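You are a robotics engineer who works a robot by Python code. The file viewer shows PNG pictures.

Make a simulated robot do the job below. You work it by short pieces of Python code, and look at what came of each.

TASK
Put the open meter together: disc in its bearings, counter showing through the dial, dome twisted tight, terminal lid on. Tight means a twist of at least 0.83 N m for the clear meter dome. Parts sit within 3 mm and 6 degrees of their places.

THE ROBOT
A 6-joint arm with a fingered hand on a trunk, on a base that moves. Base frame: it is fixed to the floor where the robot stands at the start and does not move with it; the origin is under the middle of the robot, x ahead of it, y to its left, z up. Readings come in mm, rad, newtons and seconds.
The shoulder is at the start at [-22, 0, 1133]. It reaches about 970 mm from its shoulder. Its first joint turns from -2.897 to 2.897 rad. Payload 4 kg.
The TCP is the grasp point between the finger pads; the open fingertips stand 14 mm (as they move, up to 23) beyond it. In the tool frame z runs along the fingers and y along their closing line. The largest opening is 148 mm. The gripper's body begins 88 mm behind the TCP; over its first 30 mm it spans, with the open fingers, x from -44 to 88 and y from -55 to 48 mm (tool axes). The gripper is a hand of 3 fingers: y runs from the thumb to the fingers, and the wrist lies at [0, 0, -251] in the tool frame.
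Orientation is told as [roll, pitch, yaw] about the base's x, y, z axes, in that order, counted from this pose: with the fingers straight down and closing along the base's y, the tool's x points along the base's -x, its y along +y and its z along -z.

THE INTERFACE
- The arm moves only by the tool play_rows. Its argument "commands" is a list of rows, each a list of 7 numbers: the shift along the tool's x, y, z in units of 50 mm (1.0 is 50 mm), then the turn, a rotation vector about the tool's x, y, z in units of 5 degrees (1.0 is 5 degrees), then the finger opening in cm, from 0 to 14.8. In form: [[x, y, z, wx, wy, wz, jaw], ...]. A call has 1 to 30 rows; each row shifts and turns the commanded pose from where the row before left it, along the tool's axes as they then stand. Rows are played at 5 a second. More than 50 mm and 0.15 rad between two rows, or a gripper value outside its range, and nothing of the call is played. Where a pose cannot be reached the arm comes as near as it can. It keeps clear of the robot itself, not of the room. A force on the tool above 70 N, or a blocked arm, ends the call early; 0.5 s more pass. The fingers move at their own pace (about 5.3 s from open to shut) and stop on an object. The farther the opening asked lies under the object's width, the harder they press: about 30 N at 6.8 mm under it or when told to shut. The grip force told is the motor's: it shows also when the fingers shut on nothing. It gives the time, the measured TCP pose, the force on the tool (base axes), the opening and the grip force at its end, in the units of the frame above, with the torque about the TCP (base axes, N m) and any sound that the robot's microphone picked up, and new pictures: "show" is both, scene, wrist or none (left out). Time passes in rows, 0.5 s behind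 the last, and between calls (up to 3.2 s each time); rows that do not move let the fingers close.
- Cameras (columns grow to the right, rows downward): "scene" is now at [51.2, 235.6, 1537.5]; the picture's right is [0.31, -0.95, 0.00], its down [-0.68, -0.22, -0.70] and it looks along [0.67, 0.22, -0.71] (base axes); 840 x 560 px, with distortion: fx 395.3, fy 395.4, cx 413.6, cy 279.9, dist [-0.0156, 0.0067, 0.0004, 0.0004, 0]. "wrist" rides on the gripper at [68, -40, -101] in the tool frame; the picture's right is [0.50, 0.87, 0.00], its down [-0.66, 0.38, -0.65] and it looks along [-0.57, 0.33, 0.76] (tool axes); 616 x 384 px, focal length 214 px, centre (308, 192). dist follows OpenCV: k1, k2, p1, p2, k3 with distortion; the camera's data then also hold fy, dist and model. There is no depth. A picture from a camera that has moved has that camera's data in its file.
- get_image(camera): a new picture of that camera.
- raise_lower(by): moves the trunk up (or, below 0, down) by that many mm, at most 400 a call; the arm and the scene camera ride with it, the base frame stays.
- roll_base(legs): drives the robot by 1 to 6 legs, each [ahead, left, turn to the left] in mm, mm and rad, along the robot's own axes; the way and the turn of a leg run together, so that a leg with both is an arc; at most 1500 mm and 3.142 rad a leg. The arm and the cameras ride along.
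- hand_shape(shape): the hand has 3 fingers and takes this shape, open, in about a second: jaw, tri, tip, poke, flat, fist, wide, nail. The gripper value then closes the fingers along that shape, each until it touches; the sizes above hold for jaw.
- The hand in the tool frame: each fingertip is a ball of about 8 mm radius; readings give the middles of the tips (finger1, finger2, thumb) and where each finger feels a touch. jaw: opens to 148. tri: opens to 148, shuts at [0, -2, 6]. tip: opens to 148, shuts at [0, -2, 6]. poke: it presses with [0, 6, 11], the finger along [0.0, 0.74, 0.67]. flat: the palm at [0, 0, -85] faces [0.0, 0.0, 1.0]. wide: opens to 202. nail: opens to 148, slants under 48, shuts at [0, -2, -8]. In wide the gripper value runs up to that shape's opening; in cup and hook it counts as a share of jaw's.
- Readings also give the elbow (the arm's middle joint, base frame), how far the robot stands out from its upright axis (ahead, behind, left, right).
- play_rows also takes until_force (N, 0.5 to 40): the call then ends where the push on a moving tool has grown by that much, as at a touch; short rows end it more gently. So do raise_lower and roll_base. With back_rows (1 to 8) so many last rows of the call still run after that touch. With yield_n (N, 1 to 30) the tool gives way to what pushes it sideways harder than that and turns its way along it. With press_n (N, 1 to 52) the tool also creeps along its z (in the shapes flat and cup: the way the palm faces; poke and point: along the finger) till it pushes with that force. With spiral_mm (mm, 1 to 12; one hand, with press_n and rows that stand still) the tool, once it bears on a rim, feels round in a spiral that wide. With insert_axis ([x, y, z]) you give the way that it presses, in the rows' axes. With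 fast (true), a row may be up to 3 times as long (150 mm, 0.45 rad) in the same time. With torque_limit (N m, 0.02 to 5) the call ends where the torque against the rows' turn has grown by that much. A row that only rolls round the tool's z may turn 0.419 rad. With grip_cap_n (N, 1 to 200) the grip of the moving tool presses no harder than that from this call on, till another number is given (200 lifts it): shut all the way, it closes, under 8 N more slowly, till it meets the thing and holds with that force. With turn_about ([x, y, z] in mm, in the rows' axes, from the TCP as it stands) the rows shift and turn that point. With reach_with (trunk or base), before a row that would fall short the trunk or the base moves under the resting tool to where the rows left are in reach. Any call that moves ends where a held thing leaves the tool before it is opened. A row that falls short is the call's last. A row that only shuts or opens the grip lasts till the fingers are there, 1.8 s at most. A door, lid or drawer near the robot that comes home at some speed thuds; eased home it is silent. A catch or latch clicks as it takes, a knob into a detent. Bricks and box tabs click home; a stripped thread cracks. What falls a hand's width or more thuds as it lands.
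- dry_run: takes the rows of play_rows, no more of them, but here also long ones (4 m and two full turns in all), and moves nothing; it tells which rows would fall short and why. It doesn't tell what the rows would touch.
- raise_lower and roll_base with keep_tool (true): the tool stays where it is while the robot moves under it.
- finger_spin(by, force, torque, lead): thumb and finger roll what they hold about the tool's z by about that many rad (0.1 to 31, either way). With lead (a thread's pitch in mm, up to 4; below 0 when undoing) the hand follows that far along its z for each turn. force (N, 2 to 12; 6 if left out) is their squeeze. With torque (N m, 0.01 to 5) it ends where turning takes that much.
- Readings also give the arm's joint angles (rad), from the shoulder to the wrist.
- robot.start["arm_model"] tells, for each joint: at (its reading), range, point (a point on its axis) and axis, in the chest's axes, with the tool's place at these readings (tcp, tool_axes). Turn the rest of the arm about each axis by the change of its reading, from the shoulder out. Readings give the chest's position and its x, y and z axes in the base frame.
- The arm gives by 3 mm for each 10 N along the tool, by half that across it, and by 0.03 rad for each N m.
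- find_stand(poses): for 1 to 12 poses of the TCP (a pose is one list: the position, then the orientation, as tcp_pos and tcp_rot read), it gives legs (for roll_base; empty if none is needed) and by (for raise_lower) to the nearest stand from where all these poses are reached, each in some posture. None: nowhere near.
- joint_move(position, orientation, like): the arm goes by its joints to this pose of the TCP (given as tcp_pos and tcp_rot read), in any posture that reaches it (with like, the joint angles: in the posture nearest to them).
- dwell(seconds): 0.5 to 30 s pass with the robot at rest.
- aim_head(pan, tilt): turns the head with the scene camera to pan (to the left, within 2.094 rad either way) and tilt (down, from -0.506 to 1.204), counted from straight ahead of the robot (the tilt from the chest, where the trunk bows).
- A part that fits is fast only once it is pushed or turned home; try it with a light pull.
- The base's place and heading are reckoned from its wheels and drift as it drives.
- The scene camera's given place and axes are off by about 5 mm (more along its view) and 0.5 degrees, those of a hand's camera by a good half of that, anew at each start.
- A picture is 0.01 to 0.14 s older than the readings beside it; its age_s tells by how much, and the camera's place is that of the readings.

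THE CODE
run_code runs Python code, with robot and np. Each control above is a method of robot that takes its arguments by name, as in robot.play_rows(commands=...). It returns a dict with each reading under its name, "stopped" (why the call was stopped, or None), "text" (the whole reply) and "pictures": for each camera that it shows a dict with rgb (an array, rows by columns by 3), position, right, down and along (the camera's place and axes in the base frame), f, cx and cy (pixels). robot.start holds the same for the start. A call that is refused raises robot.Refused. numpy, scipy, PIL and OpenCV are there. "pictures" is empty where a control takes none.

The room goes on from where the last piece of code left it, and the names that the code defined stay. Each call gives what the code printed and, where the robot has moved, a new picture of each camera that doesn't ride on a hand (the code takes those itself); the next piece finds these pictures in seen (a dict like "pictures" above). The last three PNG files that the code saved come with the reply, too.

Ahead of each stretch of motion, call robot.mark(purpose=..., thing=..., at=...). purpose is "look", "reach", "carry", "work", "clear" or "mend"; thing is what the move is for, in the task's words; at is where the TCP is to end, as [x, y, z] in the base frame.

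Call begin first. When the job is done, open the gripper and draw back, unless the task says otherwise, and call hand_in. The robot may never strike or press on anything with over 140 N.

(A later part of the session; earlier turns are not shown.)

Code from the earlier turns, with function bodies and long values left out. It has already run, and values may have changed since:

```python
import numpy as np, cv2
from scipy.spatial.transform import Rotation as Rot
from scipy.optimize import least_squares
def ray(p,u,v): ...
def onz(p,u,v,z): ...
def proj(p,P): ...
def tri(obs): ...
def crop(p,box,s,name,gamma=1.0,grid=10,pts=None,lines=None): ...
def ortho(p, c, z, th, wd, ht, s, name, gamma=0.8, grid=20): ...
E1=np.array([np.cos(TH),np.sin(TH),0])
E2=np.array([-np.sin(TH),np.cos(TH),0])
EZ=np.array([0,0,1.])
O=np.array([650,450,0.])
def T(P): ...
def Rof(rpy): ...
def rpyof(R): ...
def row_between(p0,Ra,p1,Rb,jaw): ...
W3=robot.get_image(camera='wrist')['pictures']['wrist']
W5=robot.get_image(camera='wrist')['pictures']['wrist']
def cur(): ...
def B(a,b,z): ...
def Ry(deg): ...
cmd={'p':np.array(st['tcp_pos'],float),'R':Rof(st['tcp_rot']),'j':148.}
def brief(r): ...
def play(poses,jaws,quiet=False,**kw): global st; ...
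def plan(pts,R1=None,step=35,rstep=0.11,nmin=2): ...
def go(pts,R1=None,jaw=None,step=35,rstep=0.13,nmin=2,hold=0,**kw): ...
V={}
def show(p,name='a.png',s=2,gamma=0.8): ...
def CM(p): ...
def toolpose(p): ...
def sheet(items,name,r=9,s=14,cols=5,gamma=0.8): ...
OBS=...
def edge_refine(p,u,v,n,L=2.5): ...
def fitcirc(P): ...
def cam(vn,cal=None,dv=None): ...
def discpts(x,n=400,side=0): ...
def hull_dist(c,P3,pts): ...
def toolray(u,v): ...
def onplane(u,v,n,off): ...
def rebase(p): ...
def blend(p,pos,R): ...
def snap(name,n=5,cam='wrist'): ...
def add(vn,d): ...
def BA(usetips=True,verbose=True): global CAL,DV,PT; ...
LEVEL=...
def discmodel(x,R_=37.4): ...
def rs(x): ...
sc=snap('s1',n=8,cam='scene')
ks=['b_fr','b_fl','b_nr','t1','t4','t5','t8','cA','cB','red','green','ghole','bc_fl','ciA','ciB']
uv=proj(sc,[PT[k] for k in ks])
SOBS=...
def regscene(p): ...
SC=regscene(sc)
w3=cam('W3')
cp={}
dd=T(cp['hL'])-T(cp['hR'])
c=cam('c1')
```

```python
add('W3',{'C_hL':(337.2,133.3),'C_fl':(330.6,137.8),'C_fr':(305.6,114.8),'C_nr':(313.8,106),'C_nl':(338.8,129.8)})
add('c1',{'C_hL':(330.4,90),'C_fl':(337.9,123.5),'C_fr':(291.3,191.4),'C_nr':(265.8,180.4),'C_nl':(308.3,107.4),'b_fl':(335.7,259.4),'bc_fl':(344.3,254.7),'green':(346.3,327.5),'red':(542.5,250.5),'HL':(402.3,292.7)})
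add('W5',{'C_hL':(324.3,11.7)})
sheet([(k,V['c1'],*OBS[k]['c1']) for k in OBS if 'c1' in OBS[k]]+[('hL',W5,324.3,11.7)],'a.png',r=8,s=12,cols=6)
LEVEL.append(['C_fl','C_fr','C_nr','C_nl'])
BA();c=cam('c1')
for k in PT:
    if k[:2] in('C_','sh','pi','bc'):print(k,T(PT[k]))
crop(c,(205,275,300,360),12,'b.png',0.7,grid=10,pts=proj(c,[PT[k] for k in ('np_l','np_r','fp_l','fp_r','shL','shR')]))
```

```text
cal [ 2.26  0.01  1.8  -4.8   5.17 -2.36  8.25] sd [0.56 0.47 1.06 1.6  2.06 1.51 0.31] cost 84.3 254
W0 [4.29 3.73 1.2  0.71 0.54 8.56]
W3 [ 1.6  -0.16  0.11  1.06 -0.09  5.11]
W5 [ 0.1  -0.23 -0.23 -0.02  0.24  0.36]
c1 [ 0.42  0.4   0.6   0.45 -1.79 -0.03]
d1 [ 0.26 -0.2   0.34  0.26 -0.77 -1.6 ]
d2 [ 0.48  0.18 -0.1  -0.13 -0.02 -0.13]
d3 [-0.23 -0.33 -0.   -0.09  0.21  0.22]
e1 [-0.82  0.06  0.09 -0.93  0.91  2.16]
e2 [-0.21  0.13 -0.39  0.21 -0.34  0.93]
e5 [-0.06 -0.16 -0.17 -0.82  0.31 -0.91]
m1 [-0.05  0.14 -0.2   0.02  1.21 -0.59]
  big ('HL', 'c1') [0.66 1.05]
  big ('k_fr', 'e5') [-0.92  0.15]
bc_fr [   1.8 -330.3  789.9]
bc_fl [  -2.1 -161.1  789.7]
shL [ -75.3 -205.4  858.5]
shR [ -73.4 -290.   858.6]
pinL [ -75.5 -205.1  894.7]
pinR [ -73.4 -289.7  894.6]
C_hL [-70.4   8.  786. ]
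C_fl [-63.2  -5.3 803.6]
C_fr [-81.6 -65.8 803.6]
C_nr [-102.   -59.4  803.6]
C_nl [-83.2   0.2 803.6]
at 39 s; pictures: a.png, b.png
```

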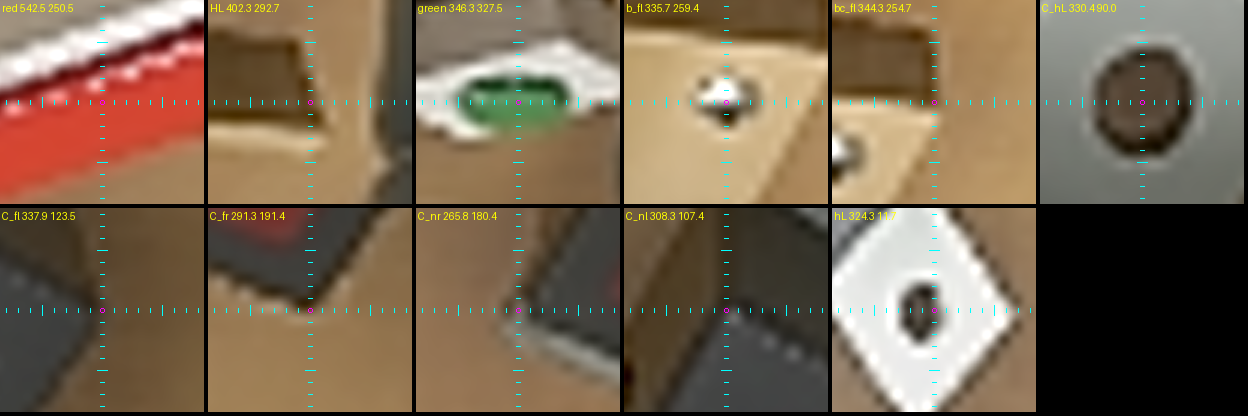

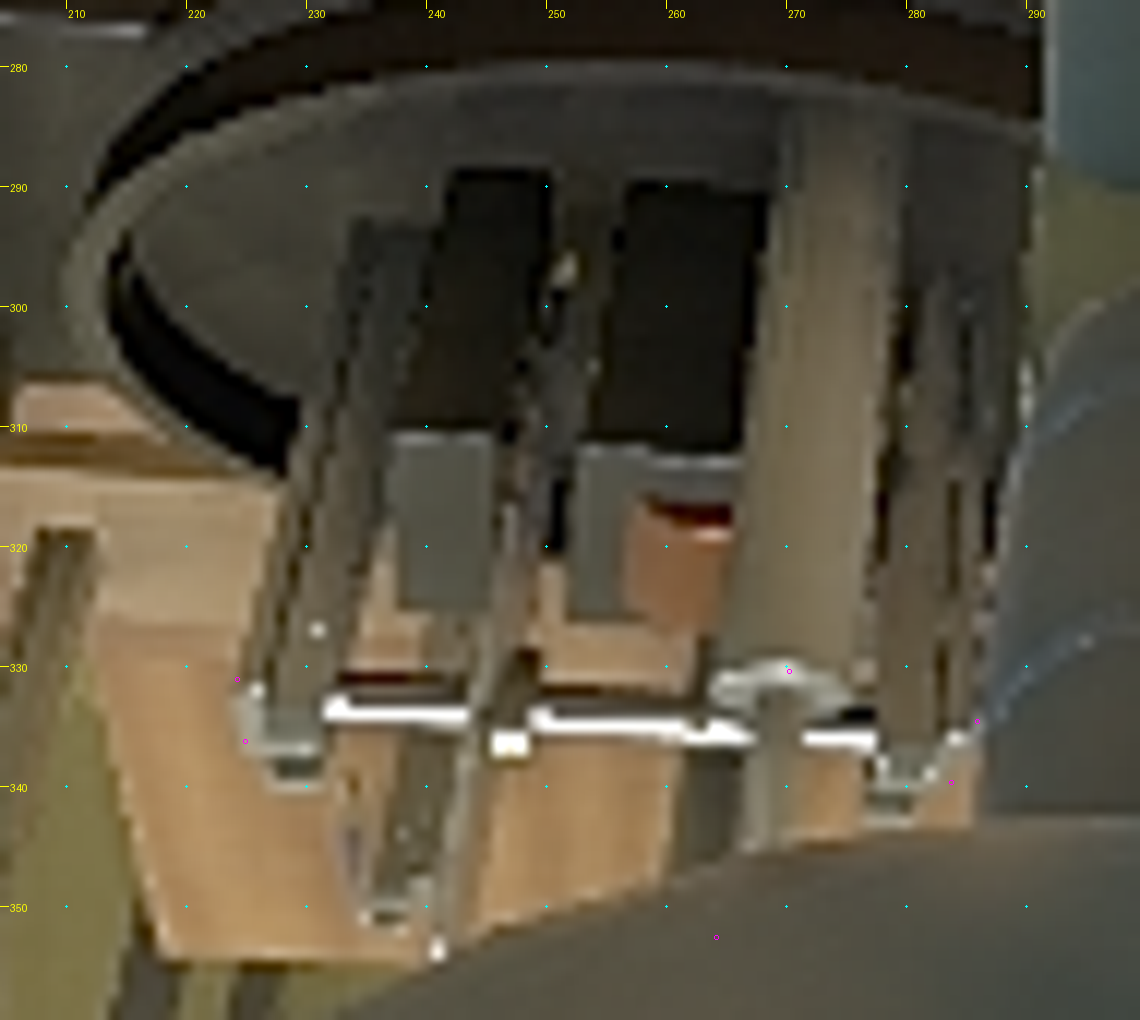

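```python
OBS['C_hL']['W5']=(323.2,12);del OBS['HL']['c1'];del OBS['red']['c1'];OBS['bc_fl']['c1']=(344.9,254.6)
robot.mark(purpose='reach',thing='counter',at=B(-77.4,-34.2,803.5).tolist())
go([B(-76.6,-34.4,803.6)],jaw=42,step=10)
p=snap('c2')
r=play([(cmd['p'],cmd['R'])]*3,[0]*3,grip_cap_n=10)
p=snap('c3');c=cam('c3')
crop(cam('c2'),(240,80,380,240),7,'a.png',0.8,grid=10)
crop(c,(240,80,380,240),7,'b.png',0.8,grid=10)
```

```text
stop None | T [-75.7 -34.8 804.9] rot [  -0.06    0.34 -107.37] F [-0.5, -0.6, 0.6] M [0.0, 0.01, -0.02] gap 40.3 ff 0.0 tips [[24.1, 14.2, 5.8], [-23.5, 14.3, 6.3], [-0.5, -29.4, 5.9]]
    joint angles: [0.386, 0.606, 0.0, 2.25, 0.297, 0.18, -0.368]
    joints allow a turn about the tool's z of: [3.316, -2.618]
c2 tcp [-75.8 -34.5 805. ] [  -0.04    0.3  -107.42] cmd [-76.6 -34.4 803.6]
stop None | T [-75.8 -34.7 805. ] rot [  -0.06    0.34 -107.37] F [0.6, 0.9, 0.0] M [0.01, 0.0, 0.0] gap 24.6 ff 10.0 tips [[9.5, 7.9, 3.6], [-7.9, 7.5, 2.9], [0.0, -24.6, 6.1]]
    mean force: [0.08, 0.23, 0.15]
    touch: [[8.9, 3.4, 4.9], [-8.7, 3.3, 5.3], [0.1, -18.5, 6.2]]
    joint angles: [0.386, 0.606, 0.0, 2.25, 0.298, 0.18, -0.37]
    joints allow a turn about the tool's z of: [3.316, -2.618]
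c3 tcp [-75.9 -34.5 805.1] [  -0.04    0.3  -107.41] cmd [-76.6 -34.4 803.6]
at 42 s; pictures: scene, a.png, b.png
```

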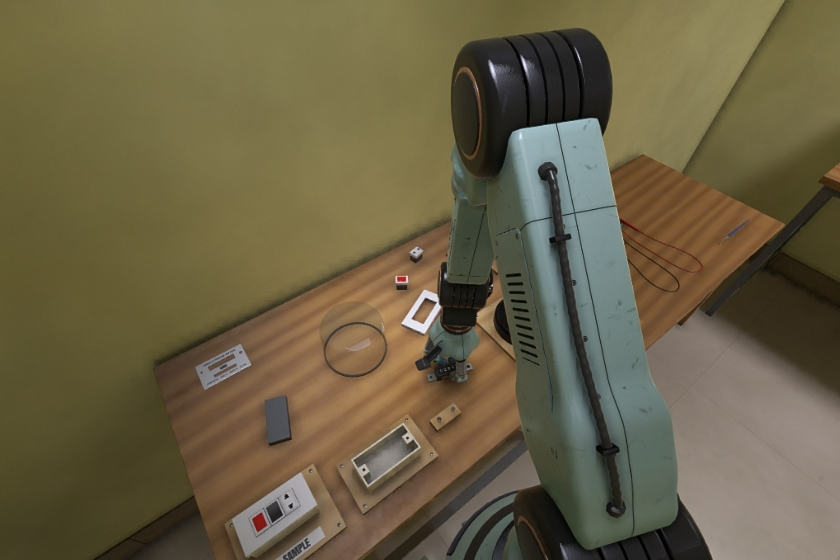

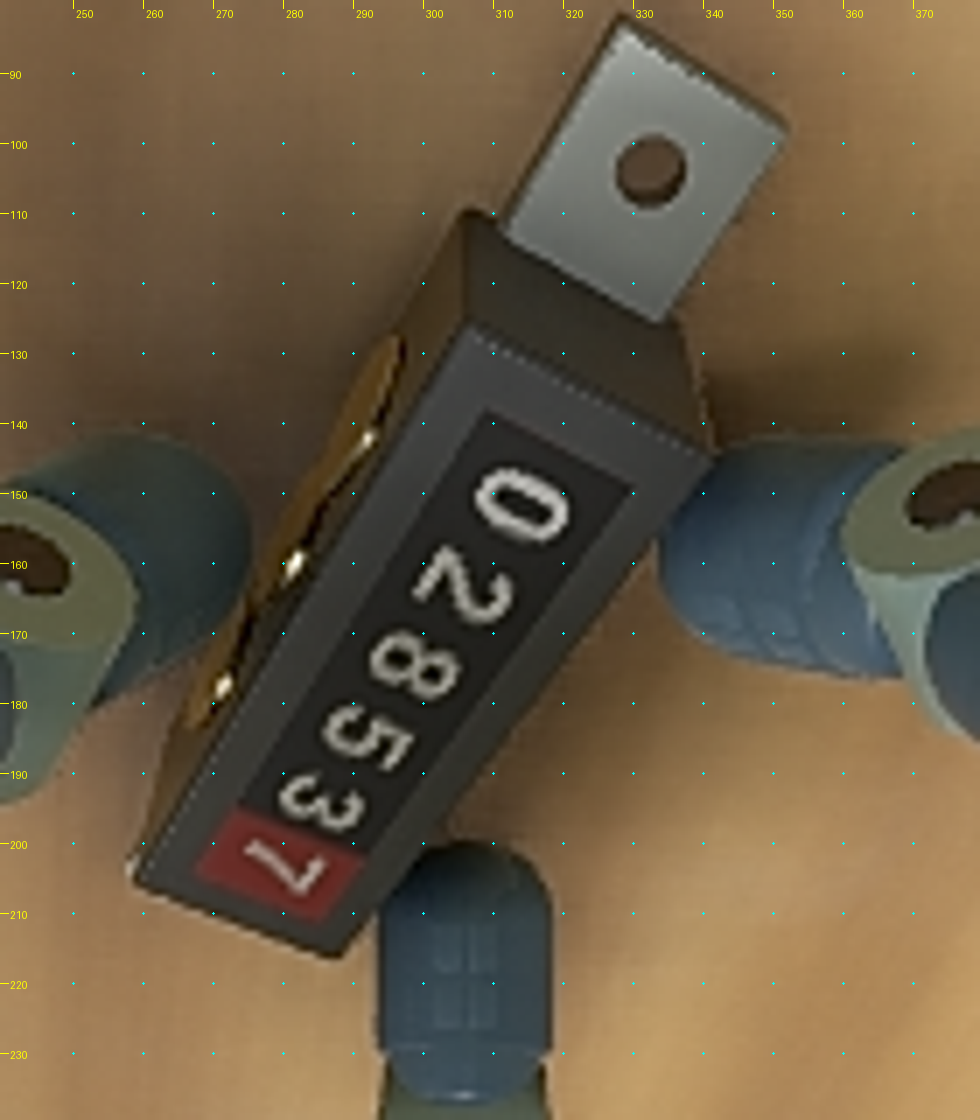

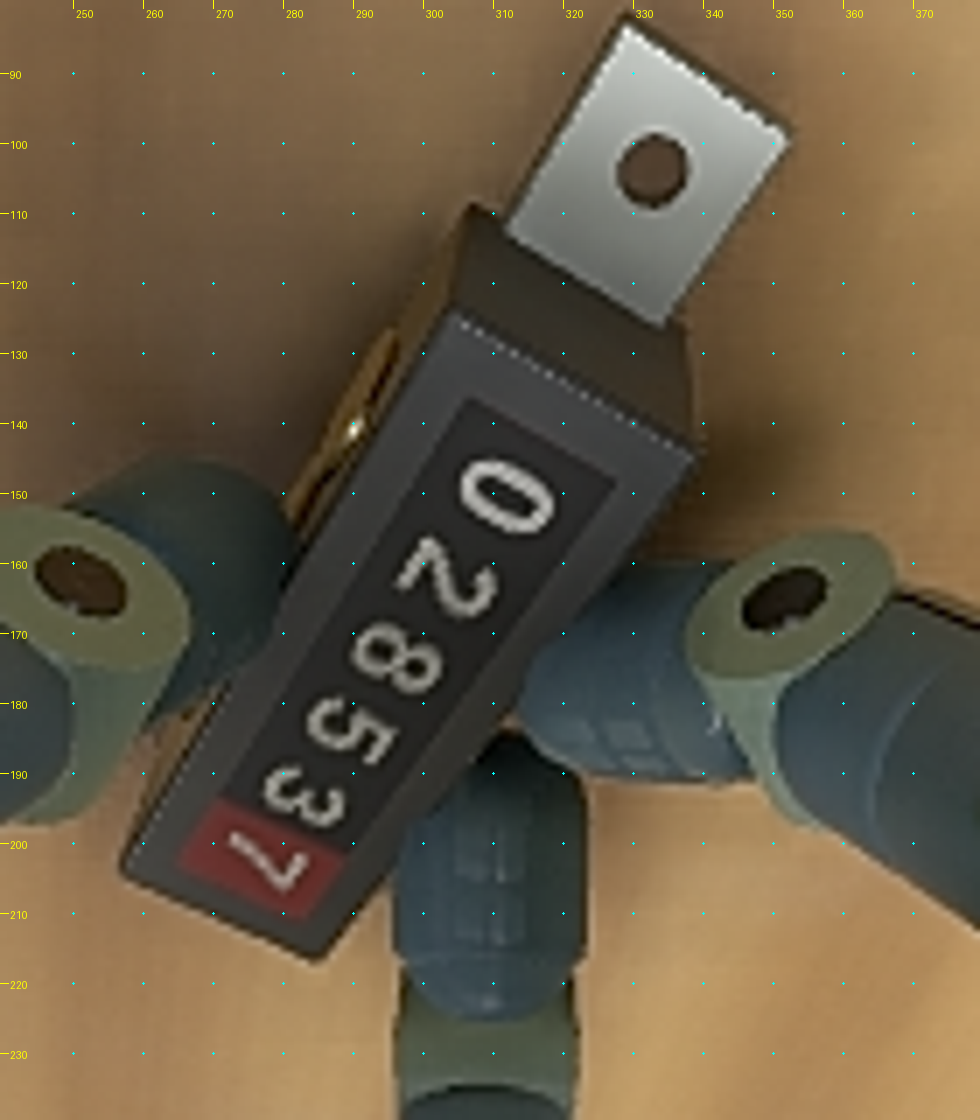

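```python
robot.mark(purpose='carry',thing='counter',at=B(-68,-247.3,900).tolist())
Rn=Rot.from_rotvec(E2*np.radians(3.5)).as_matrix()@Ry(-90+1.3)
go([B(-76.5,-35,825),B(-74,-60,890),B(-70,-130,936),B(-68.5,-215,941),B(-68,-247.3,931)],Rn,step=24)
p=snap('c4');c=cam('c4');show(c)
crop(c,(240,70,380,230),8,'b.png',0.8,grid=10,pts=proj(c,[PT['pinL'],PT['pinR']]))
```

```text
stop None | T [ -69.1 -247.9  931.2] rot [ -3.5    0.11 -88.64] F [0.0, 0.4, -0.7] M [0.01, -0.01, 0.04] gap 24.3 ff 10.0 tips [[8.1, 8.2, 2.1], [-9.3, 9.1, 2.8], [0.0, -24.6, 6.1]]
    touch: [[7.7, 3.4, 4.4], [-6.8, 2.4, 5.1], [-0.6, -18.8, 6.0]]
    joint angles: [0.782, 0.541, 0.0, 1.784, 0.066, 0.775, -0.848]
    joints allow a turn about the tool's z of: [3.84, -2.094]
c4 tcp [ -68.6 -248.3  930.3] [ -3.49   0.07 -88.68] cmd [ -68.  -247.3  931. ]
at 46 s; pictures: scene, a.png, b.png
```

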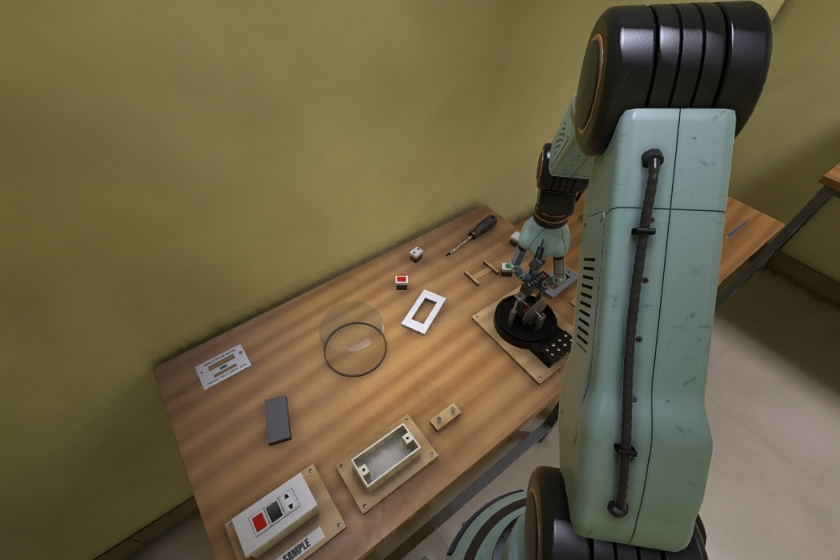

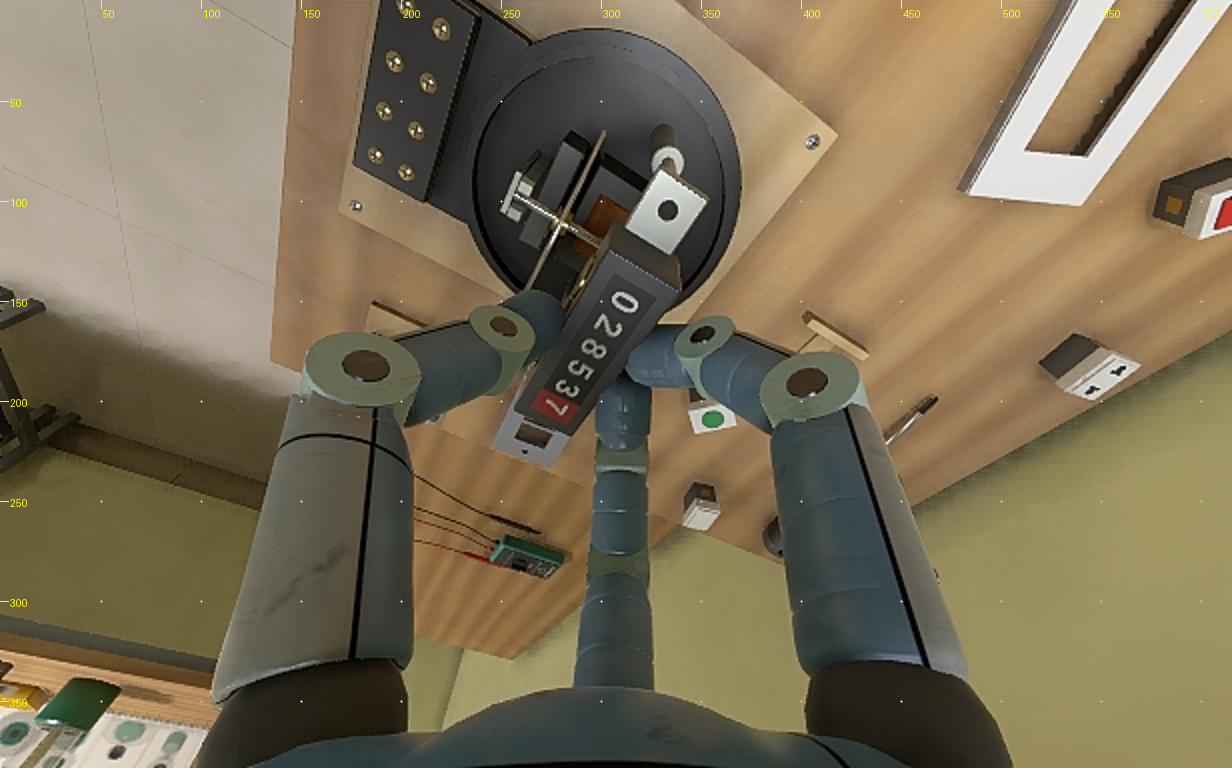

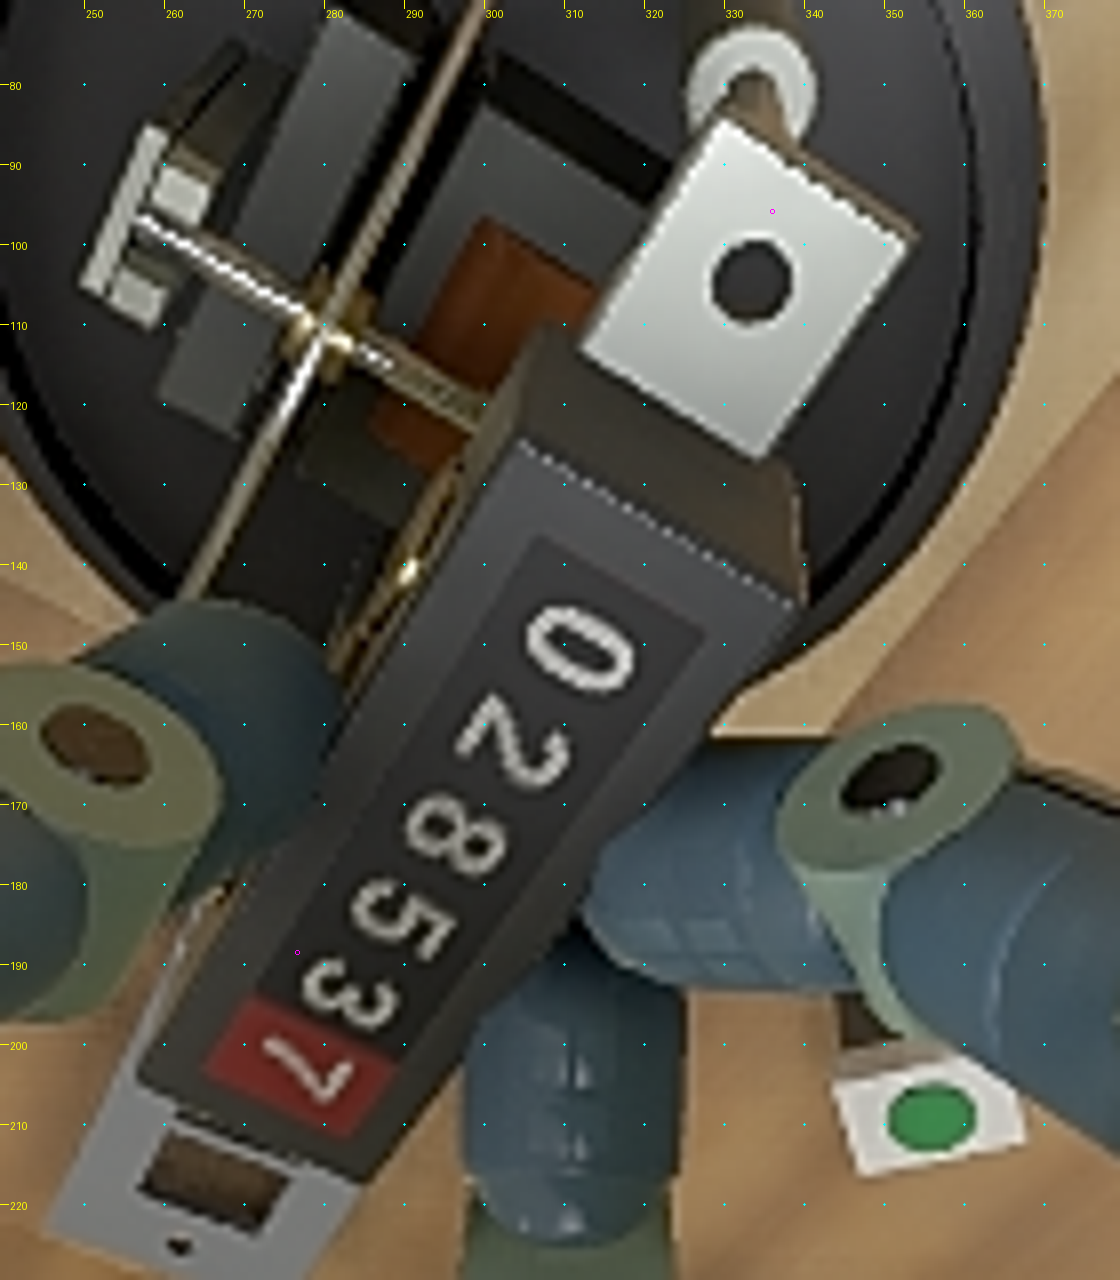

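```python
add('c4',{'np_l':(257.8,84.6),'np_r':(249.2,105),'j_fl':(291.2,77.3),'j_nr':(259,119.8),'k_nl':(299.7,82.3),'shL':(333.5,81.4),'green':(356,209.1),'g1':(346.7,216.7),'g2':(367.9,212),'b_fl':(405.8,70.3),'bc_fl':(418.3,66.3),'b_nr':(177,102.2),'t1':(187,76.7),'t5':(202.3,85.7),'t8':(220.3,13.8),'cA':(484.5,97.3),'cB':(541,102.5),'ciA':(511.5,74.3),'ciB':(543.3,77.8)})
add('c2',{'C_nl':(306.6,127),'C_fl':(341.2,145),'C_fr':(288,216.7),'C_nr':(258.3,205.2),'C_hL':(332.5,104.1)})
c2_=cam('c2')
ex=['b_fl','bc_fl','green','shL']
sheet([(k,V['c4'],*OBS[k]['c4']) for k in OBS if 'c4' in OBS[k]]+[(k,c2_,*proj(c2_,PT[k])[0]) for k in ex],'a.png',r=8,s=12,cols=6)
```

```text
at 46 s; pictures: a.png
```

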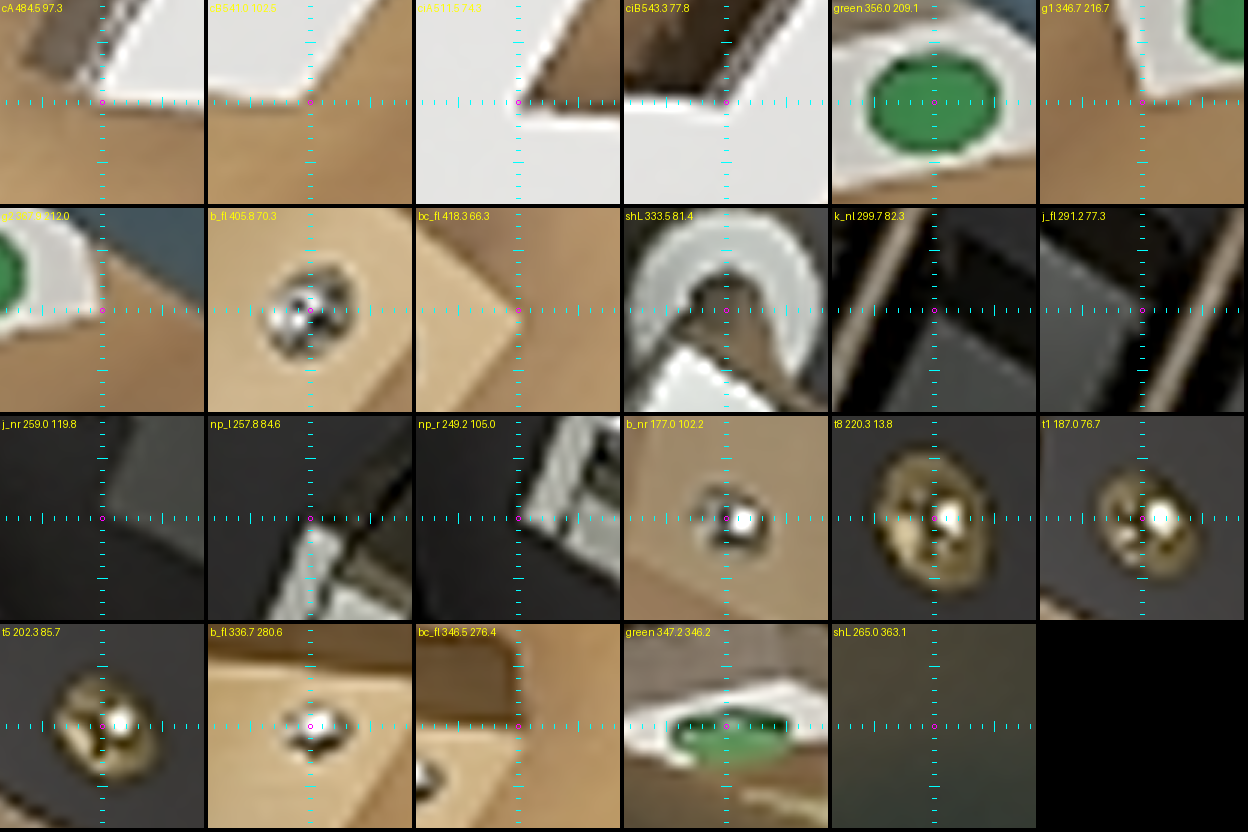

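```python
add('c4',{'cA':(484.1,97.3),'cB':(540.2,102.8),'ciA':(511.4,75),'ciB':(543,78.3),'b_fl':(405.9,70.5),'bc_fl':(418.8,66.7),'b_nr':(177.3,102.4),'t8':(220.4,14),'t1':(187.4,77.1),'t5':(202.5,85.7)})
add('c2',{'b_fl':(337.1,281),'bc_fl':(347.2,276.9),'green':(347.7,347.3)})
BA(verbose=False)
CF={'c1':{'nl':(308.3,107.4),'fl':(337.9,123.5),'fr':(291.3,191.4),'nr':(265.8,180.4),'hL':(330.4,90),'eno':(327.3,71.6),'efo':(347.2,84.8),'eni':(312.4,98),'efi':(331.3,109.3),'lnl':(310.3,117.5),'lfl':(328.8,127.4),'lnr':(273.3,179.3),'lfr':(289.5,186.2),'bnl':(308.2,94.2)},
'c2':{'nl':(306.6,127),'fl':(341.2,145),'fr':(288,216.7),'nr':(258.3,205.2),'hL':(332.5,104.1),'eno':(328.2,82.4),'efo':(352.3,98.6),'eni':(311.3,112.6),'efi':(333.6,125.8),'lnl':(309,137.7),'lfl':(330.5,149),'lnr':(266.8,204),'lfr':(285.4,211.6),'bnl':(306.3,108.8)},
'W3':{'hL':(337.2,133.3),'hR':(304.9,102.5),'fl':(330.6,137.8),'fr':(305.6,114.8),'nr':(313.8,106),'nl':(338.8,129.8)},'W5':{'hL':(323.2,12)},
'c4':{'nl':(304.2,124.2),'fl':(339.4,145.3),'fr':(284.8,217.8),'nr':(256.2,204.6),'hL':(333.4,104.7),'eno':(329.8,83.3),'efo':(353.4,100),'eni':(311.8,113.2),'efi':(334.2,127.1),'lnl':(306.7,136),'lfl':(328,148.3),'lnr':(264.4,203.4),'lfr':(282.5,212),'bnl':(307.3,109.3)}}
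def cmodel(m):
    L,W,H,te,ew,eo,ll,lw=m;h=PITCH/2
    return {'nl':(-W,L,H),'fl':(W,L,H),'fr':(W,-L,H),'nr':(-W,-L,H),'hL':(0,h,te),'hR':(0,-h,te),'eno':(-ew,eo,te),'efo':(ew,eo,te),'eni':(-ew,L,te),'efi':(ew,L,te),'lnl':(-lw,ll,H+.2),'lfl':(lw,ll,H+.2),'lnr':(-lw,-ll,H+.2),'lfr':(lw,-ll,H+.2),'bnl':(-W,L,0)}
PITCH=np.linalg.norm(PT['shL']-PT['shR'])
RT=np.stack([E1,E2,EZ],1)
def place(x,pts): return B(*x[:3])+np.array(pts,float)@(RT@Rot.from_rotvec(np.radians(x[3:6])).as_matrix()).T
def rs(x):
    M=cmodel(x[:8]);out=[]
    for v,o in CF.items():
        ps=x[12:18] if v=='c4' else np.r_[x[8:11],0,0,x[11]]
        out.append((proj(cam(v),place(ps,[M[k] for k in o]))-list(o.values())).ravel())
    return np.concatenate(out)
s=least_squares(rs,[31.5,10.5,23,3,8,52,27,6.5,-82.5,-32.6,781,-17.2,-75,-248,906,0,0,1.3]);CMOD=s.x[:8];CX=s.x[12:]
print(PITCH,s.x.round(2),'rms',s.fun.std().round(2),np.abs(s.fun).max().round(2));print((np.sqrt(np.diag(np.linalg.inv(s.jac.T@s.jac)))*.3).round(2))
for q in place(CX,[(0,PITCH/2,0),(0,-PITCH/2,0)]):print('hole',T(q))
for k in ('pinL','pinR','shL','shR'):print(k,T(PT[k]))
print(T(cam('c4')['tcp']))
```

```text
cal [ 2.05  0.41  1.95 -3.33  4.11 -2.16  8.25] sd [0.53 0.47 1.05 1.48 1.95 1.39 0.31] cost 86.8 304
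  big ('j_nr', 'c4') [ 0.06 -0.74]
  big ('k_fr', 'e5') [-0.9   0.14]
84.57888887841078 [  31.63   10.56   23.88    2.96    7.74   49.86   27.1     6.59  -82.06  -33.28  779.33  -17.2   -75.67 -249.38  906.56   -0.62   -1.93    1.27] rms 0.33 0.8
[0.07 0.05 0.38 0.37 0.05 0.1  0.07 0.05 0.05 0.11 0.43 0.07 0.14 0.17 0.48 0.24 0.31 0.13]
hole [ -76.6 -207.1  906.1]
hole [ -74.7 -291.7  907. ]
pinL [ -75.2 -205.1  894.5]
pinR [ -73.2 -289.6  894.4]
shL [ -75.2 -205.3  858.5]
shR [ -73.3 -289.9  858.6]
[ -68.6 -248.6  930.5]
at 46 s; pictures: none, as the robot has not moved
```

```python
def correction(vn,X,goalc,goalR):
    c=cam(vn);Ro=RT@Rot.from_rotvec(np.radians(X[3:6])).as_matrix();co=B(*X[:3])
    dR=goalR@Ro.T;tn=goalc+dR@(c['tcp']-co)
    return tn-c['tcp'],dR
pinc=np.mean([PT[k] for k in('pinL','pinR','shL','shR')],0);dd=T(PT['shL']+PT['pinL']-PT['shR']-PT['pinR']+O);YM=np.degrees(np.arctan2(-dd[0],dd[1]));print(YM)
RM=RT@Rot.from_euler('z',np.radians(YM)).as_matrix()
dt,dR=correction('c4',CX,np.r_[pinc[:2],896.5],RM);print(T(dt+O))
go([cmd['p']+dt*[1,1,.6],cmd['p']+dt],dR@cmd['R'],step=4,until_force=3)
p=snap('c5');c=cam('c5')
crop(c,(240,70,380,230),8,'b.png',0.8,grid=10,pts=proj(c,[PT['pinL'],PT['pinR']]))
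crop(c,(305,70,365,130),16,'a.png',0.8,grid=5,pts=proj(c,[PT['pinL'],PT['shL']]))
```

```text
1.3211941651836676
[  2.3   1.6 -10.3]
stop None | T [ -66.2 -246.3  920.6] rot [ -5.39   0.92 -88.81] F [-0.1, 0.1, -0.1] M [-0.01, -0.01, -0.02] gap 24.3 ff 9.9 tips [[8.1, 8.2, 2.1], [-9.3, 9.1, 2.8], [0.0, -24.6, 6.1]]
    touch: [[8.3, 2.6, 5.6], [-6.9, 3.0, 4.3], [-0.2, -18.6, 5.9]]
    joint angles: [0.768, 0.576, 0.0, 1.756, 0.044, 0.799, -0.819]
    joints allow a turn about the tool's z of: [3.84, -2.094]
c5 tcp [ -65.9 -246.4  920.2] [ -5.36   0.88 -88.76] cmd [ -65.7 -245.7  920.7]
at 47 s; pictures: scene, b.png, a.png
```

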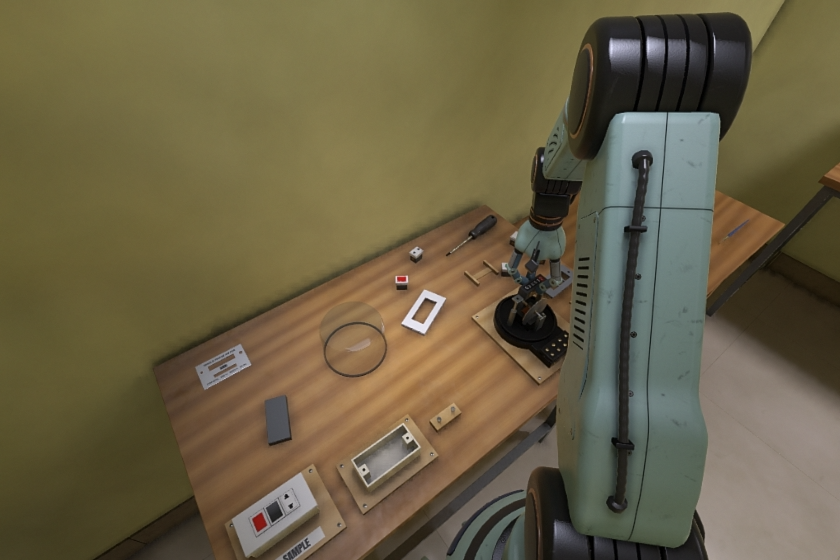

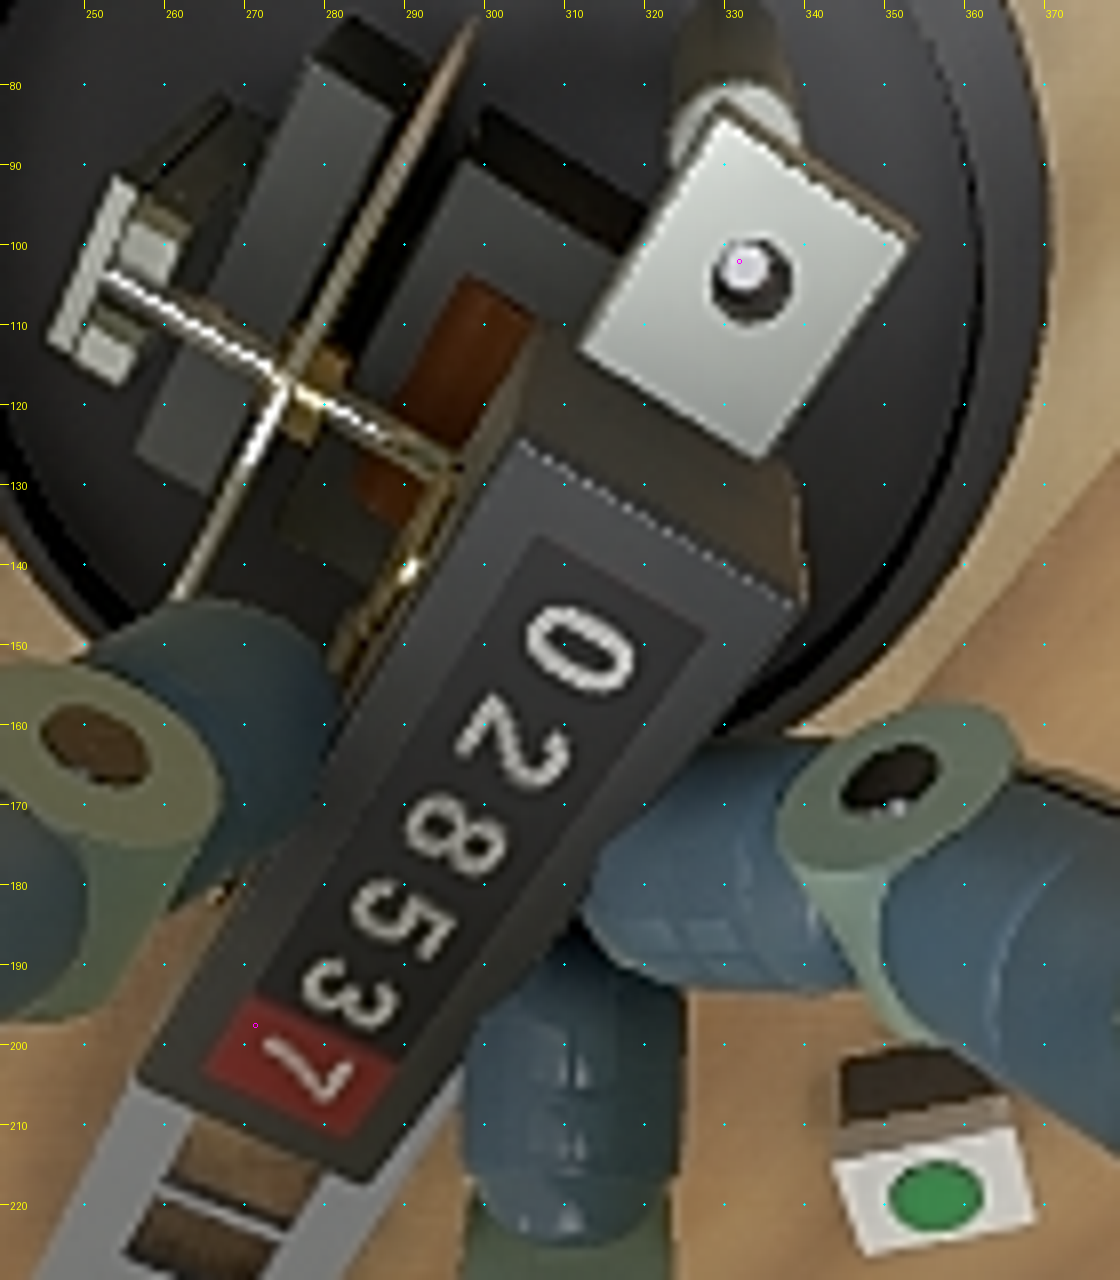

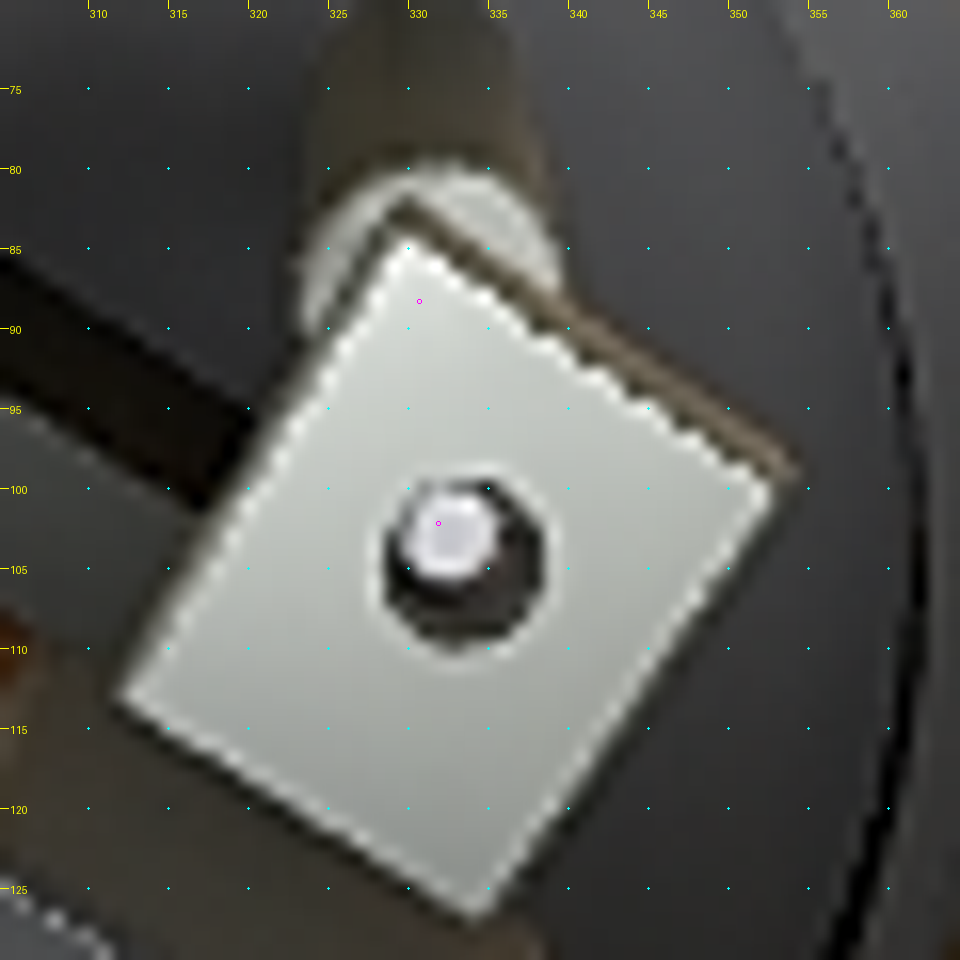

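```python
p0=cmd['p']-0.2*E1-0.3*E2
r=play([(p0-EZ*z,cmd['R']) for z in (1,2.5,4,6,8.5,11.5,15,18,20.5,22)],[0]*10,until_force=3.5)
p=snap('c6');c=cam('c6')
crop(c,(240,70,380,230),8,'b.png',0.8,grid=10,pts=proj(c,[PT['pinL'],PT['pinR']]))
sc=snap('s2',n=6,cam='scene');crop(sc,(490,250,580,350),11,'a.png',0.7)
```

```text
stop None | T [ -67.1 -246.2  896.9] rot [ -5.39   0.92 -88.81] F [-0.4, -0.3, -0.3] M [0.0, 0.03, -0.01] gap 24.2 ff 10.0 tips [[8.2, 9.1, 2.1], [-6.7, 8.2, 2.9], [0.0, -24.6, 6.1]]
    touch: [[7.4, 4.2, 5.3], [-7.7, 4.2, 5.0], [-0.4, -19.0, 6.1]]
    joint angles: [0.764, 0.614, 0.0, 1.759, 0.045, 0.754, -0.819]
    joints allow a turn about the tool's z of: [3.84, -2.094]
c6 tcp [ -67.  -246.1  897.2] [ -5.39   0.87 -88.8 ] cmd [ -65.9 -246.   898.7]
at 49 s; pictures: scene, b.png, a.png
```

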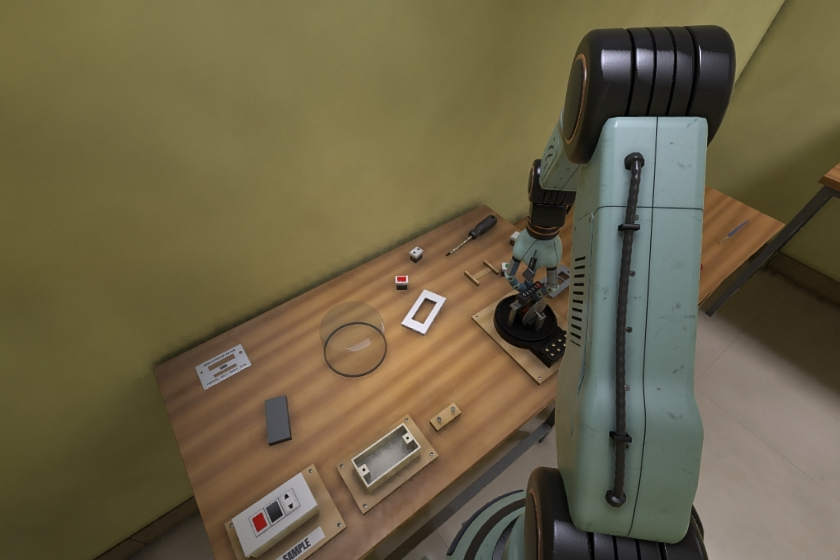

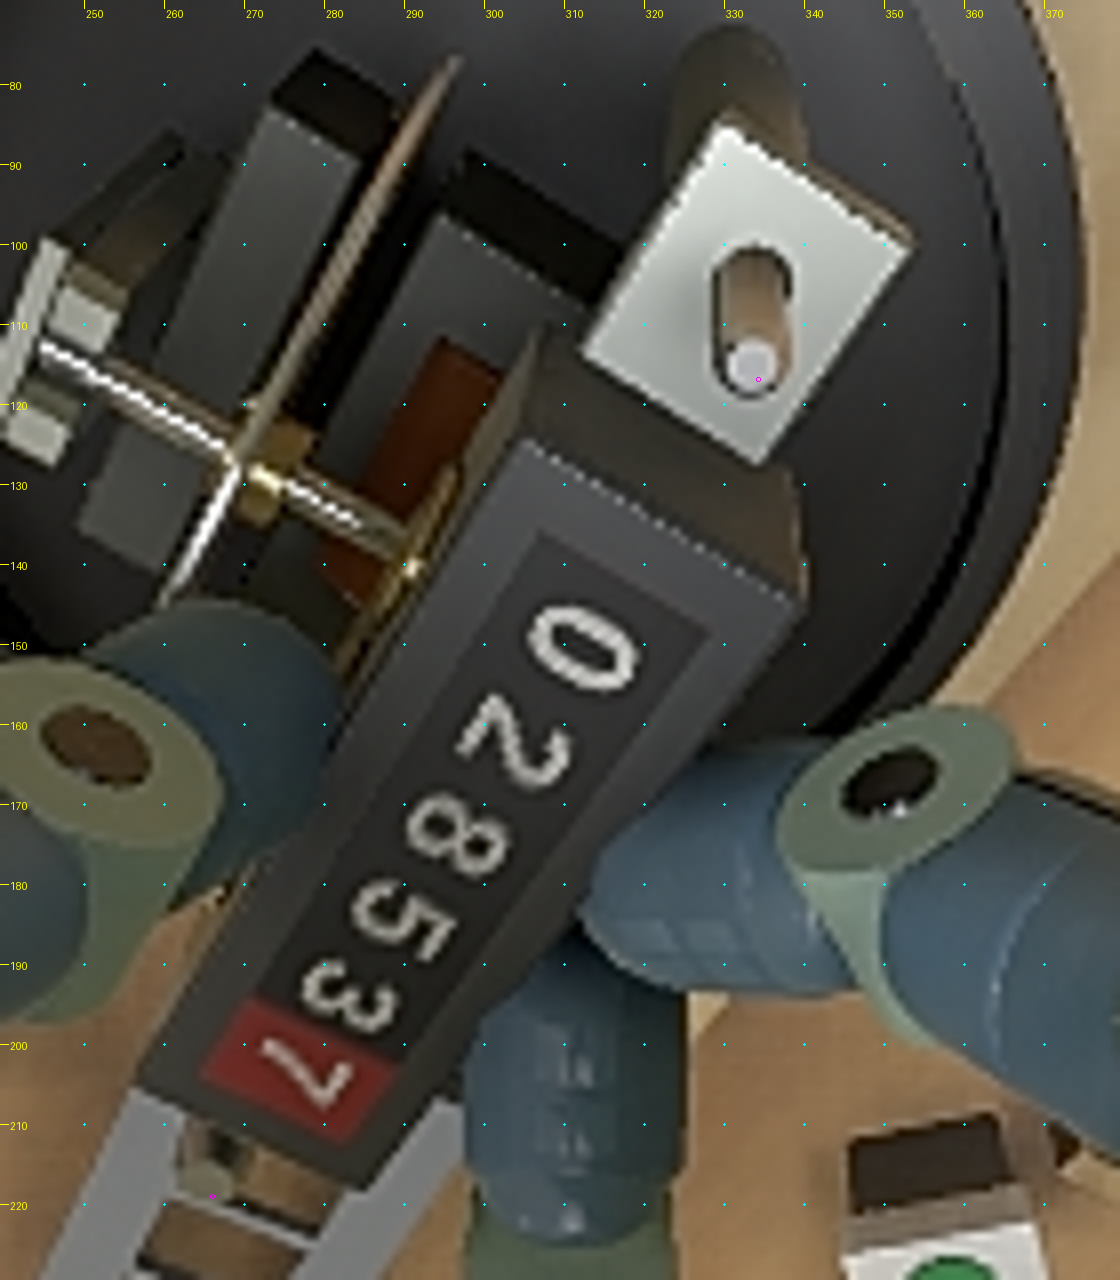

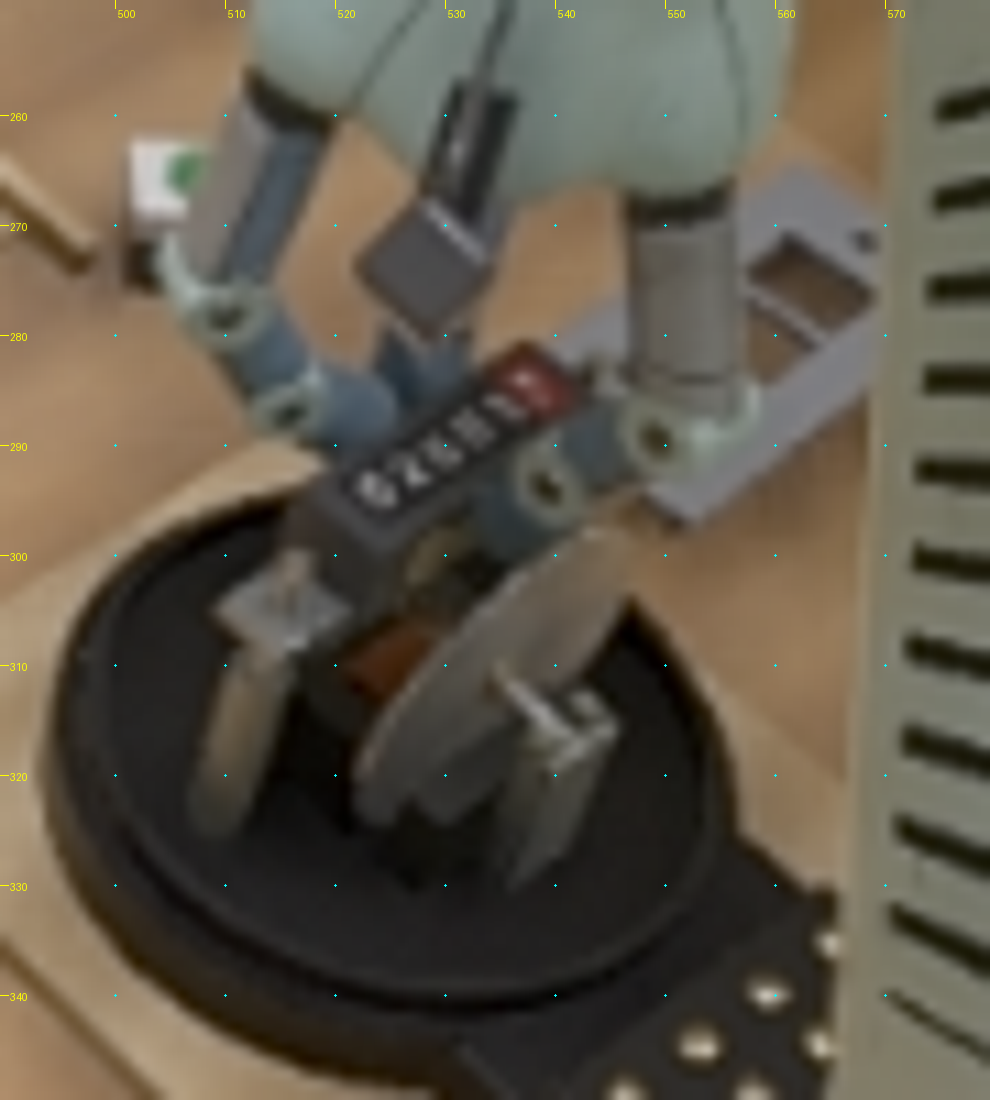

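```python
robot.mark(purpose='clear',thing='counter',at=B(-68,-240,925).tolist())
r=play([(cmd['p'],cmd['R'])],[35])
p=snap('c7');crop(cam('c7'),(230,60,380,230),7,'a.png',0.8,grid=10)
go([cmd['p']+EZ*12,B(-67,-240,925)],Ry(-90+YM),jaw=38,step=14)
p=snap('c8');c=cam('c8')
M=cmodel(CMOD);Xs=np.r_[T(pinc)[:2],858.6,0,0,YM]
crop(c,(230,50,380,220),8,'b.png',0.8,grid=10,pts=proj(c,list(place(Xs,list(M.values())))+[PT[k] for k in ('pinL','pinR','np_l','np_r')]))
```

```text
stop None | T [ -67.1 -246.1  897.1] rot [ -5.39   0.92 -88.81] F [-0.6, 0.3, -0.1] M [0.01, -0.04, 0.01] gap 34.4 ff 0.0 tips [[22.2, 13.2, 5.9], [-23.6, 13.3, 6.8], [0.3, -26.1, 5.7]]
    mean force: [0.22, -0.09, -0.31]
    joint angles: [0.764, 0.614, 0.0, 1.759, 0.045, 0.754, -0.819]
    joints allow a turn about the tool's z of: [3.84, -2.094]
c7 tcp [ -67.1 -246.   897.4] [ -5.4    0.87 -88.8 ] cmd [ -65.9 -246.   898.7]
stop None | T [ -67.2 -240.5  924.8] rot [  0.23   0.17 -88.81] F [0.6, 0.4, 0.7] M [0.01, 0.01, 0.01] gap 37.3 ff 0.0 tips [[24.4, 14.2, 6.8], [-24.0, 14.6, 5.4], [0.1, -27.0, 5.3]]
    joint angles: [0.791, 0.52, 0.0, 1.848, 0.145, 0.689, -0.92]
    joints allow a turn about the tool's z of: [3.84, -2.094]
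c8 tcp [ -67.7 -240.2  924.3] [  0.19   0.1  -88.77] cmd [ -67. -240.  925.]
at 51 s; pictures: scene, a.png, b.png
```

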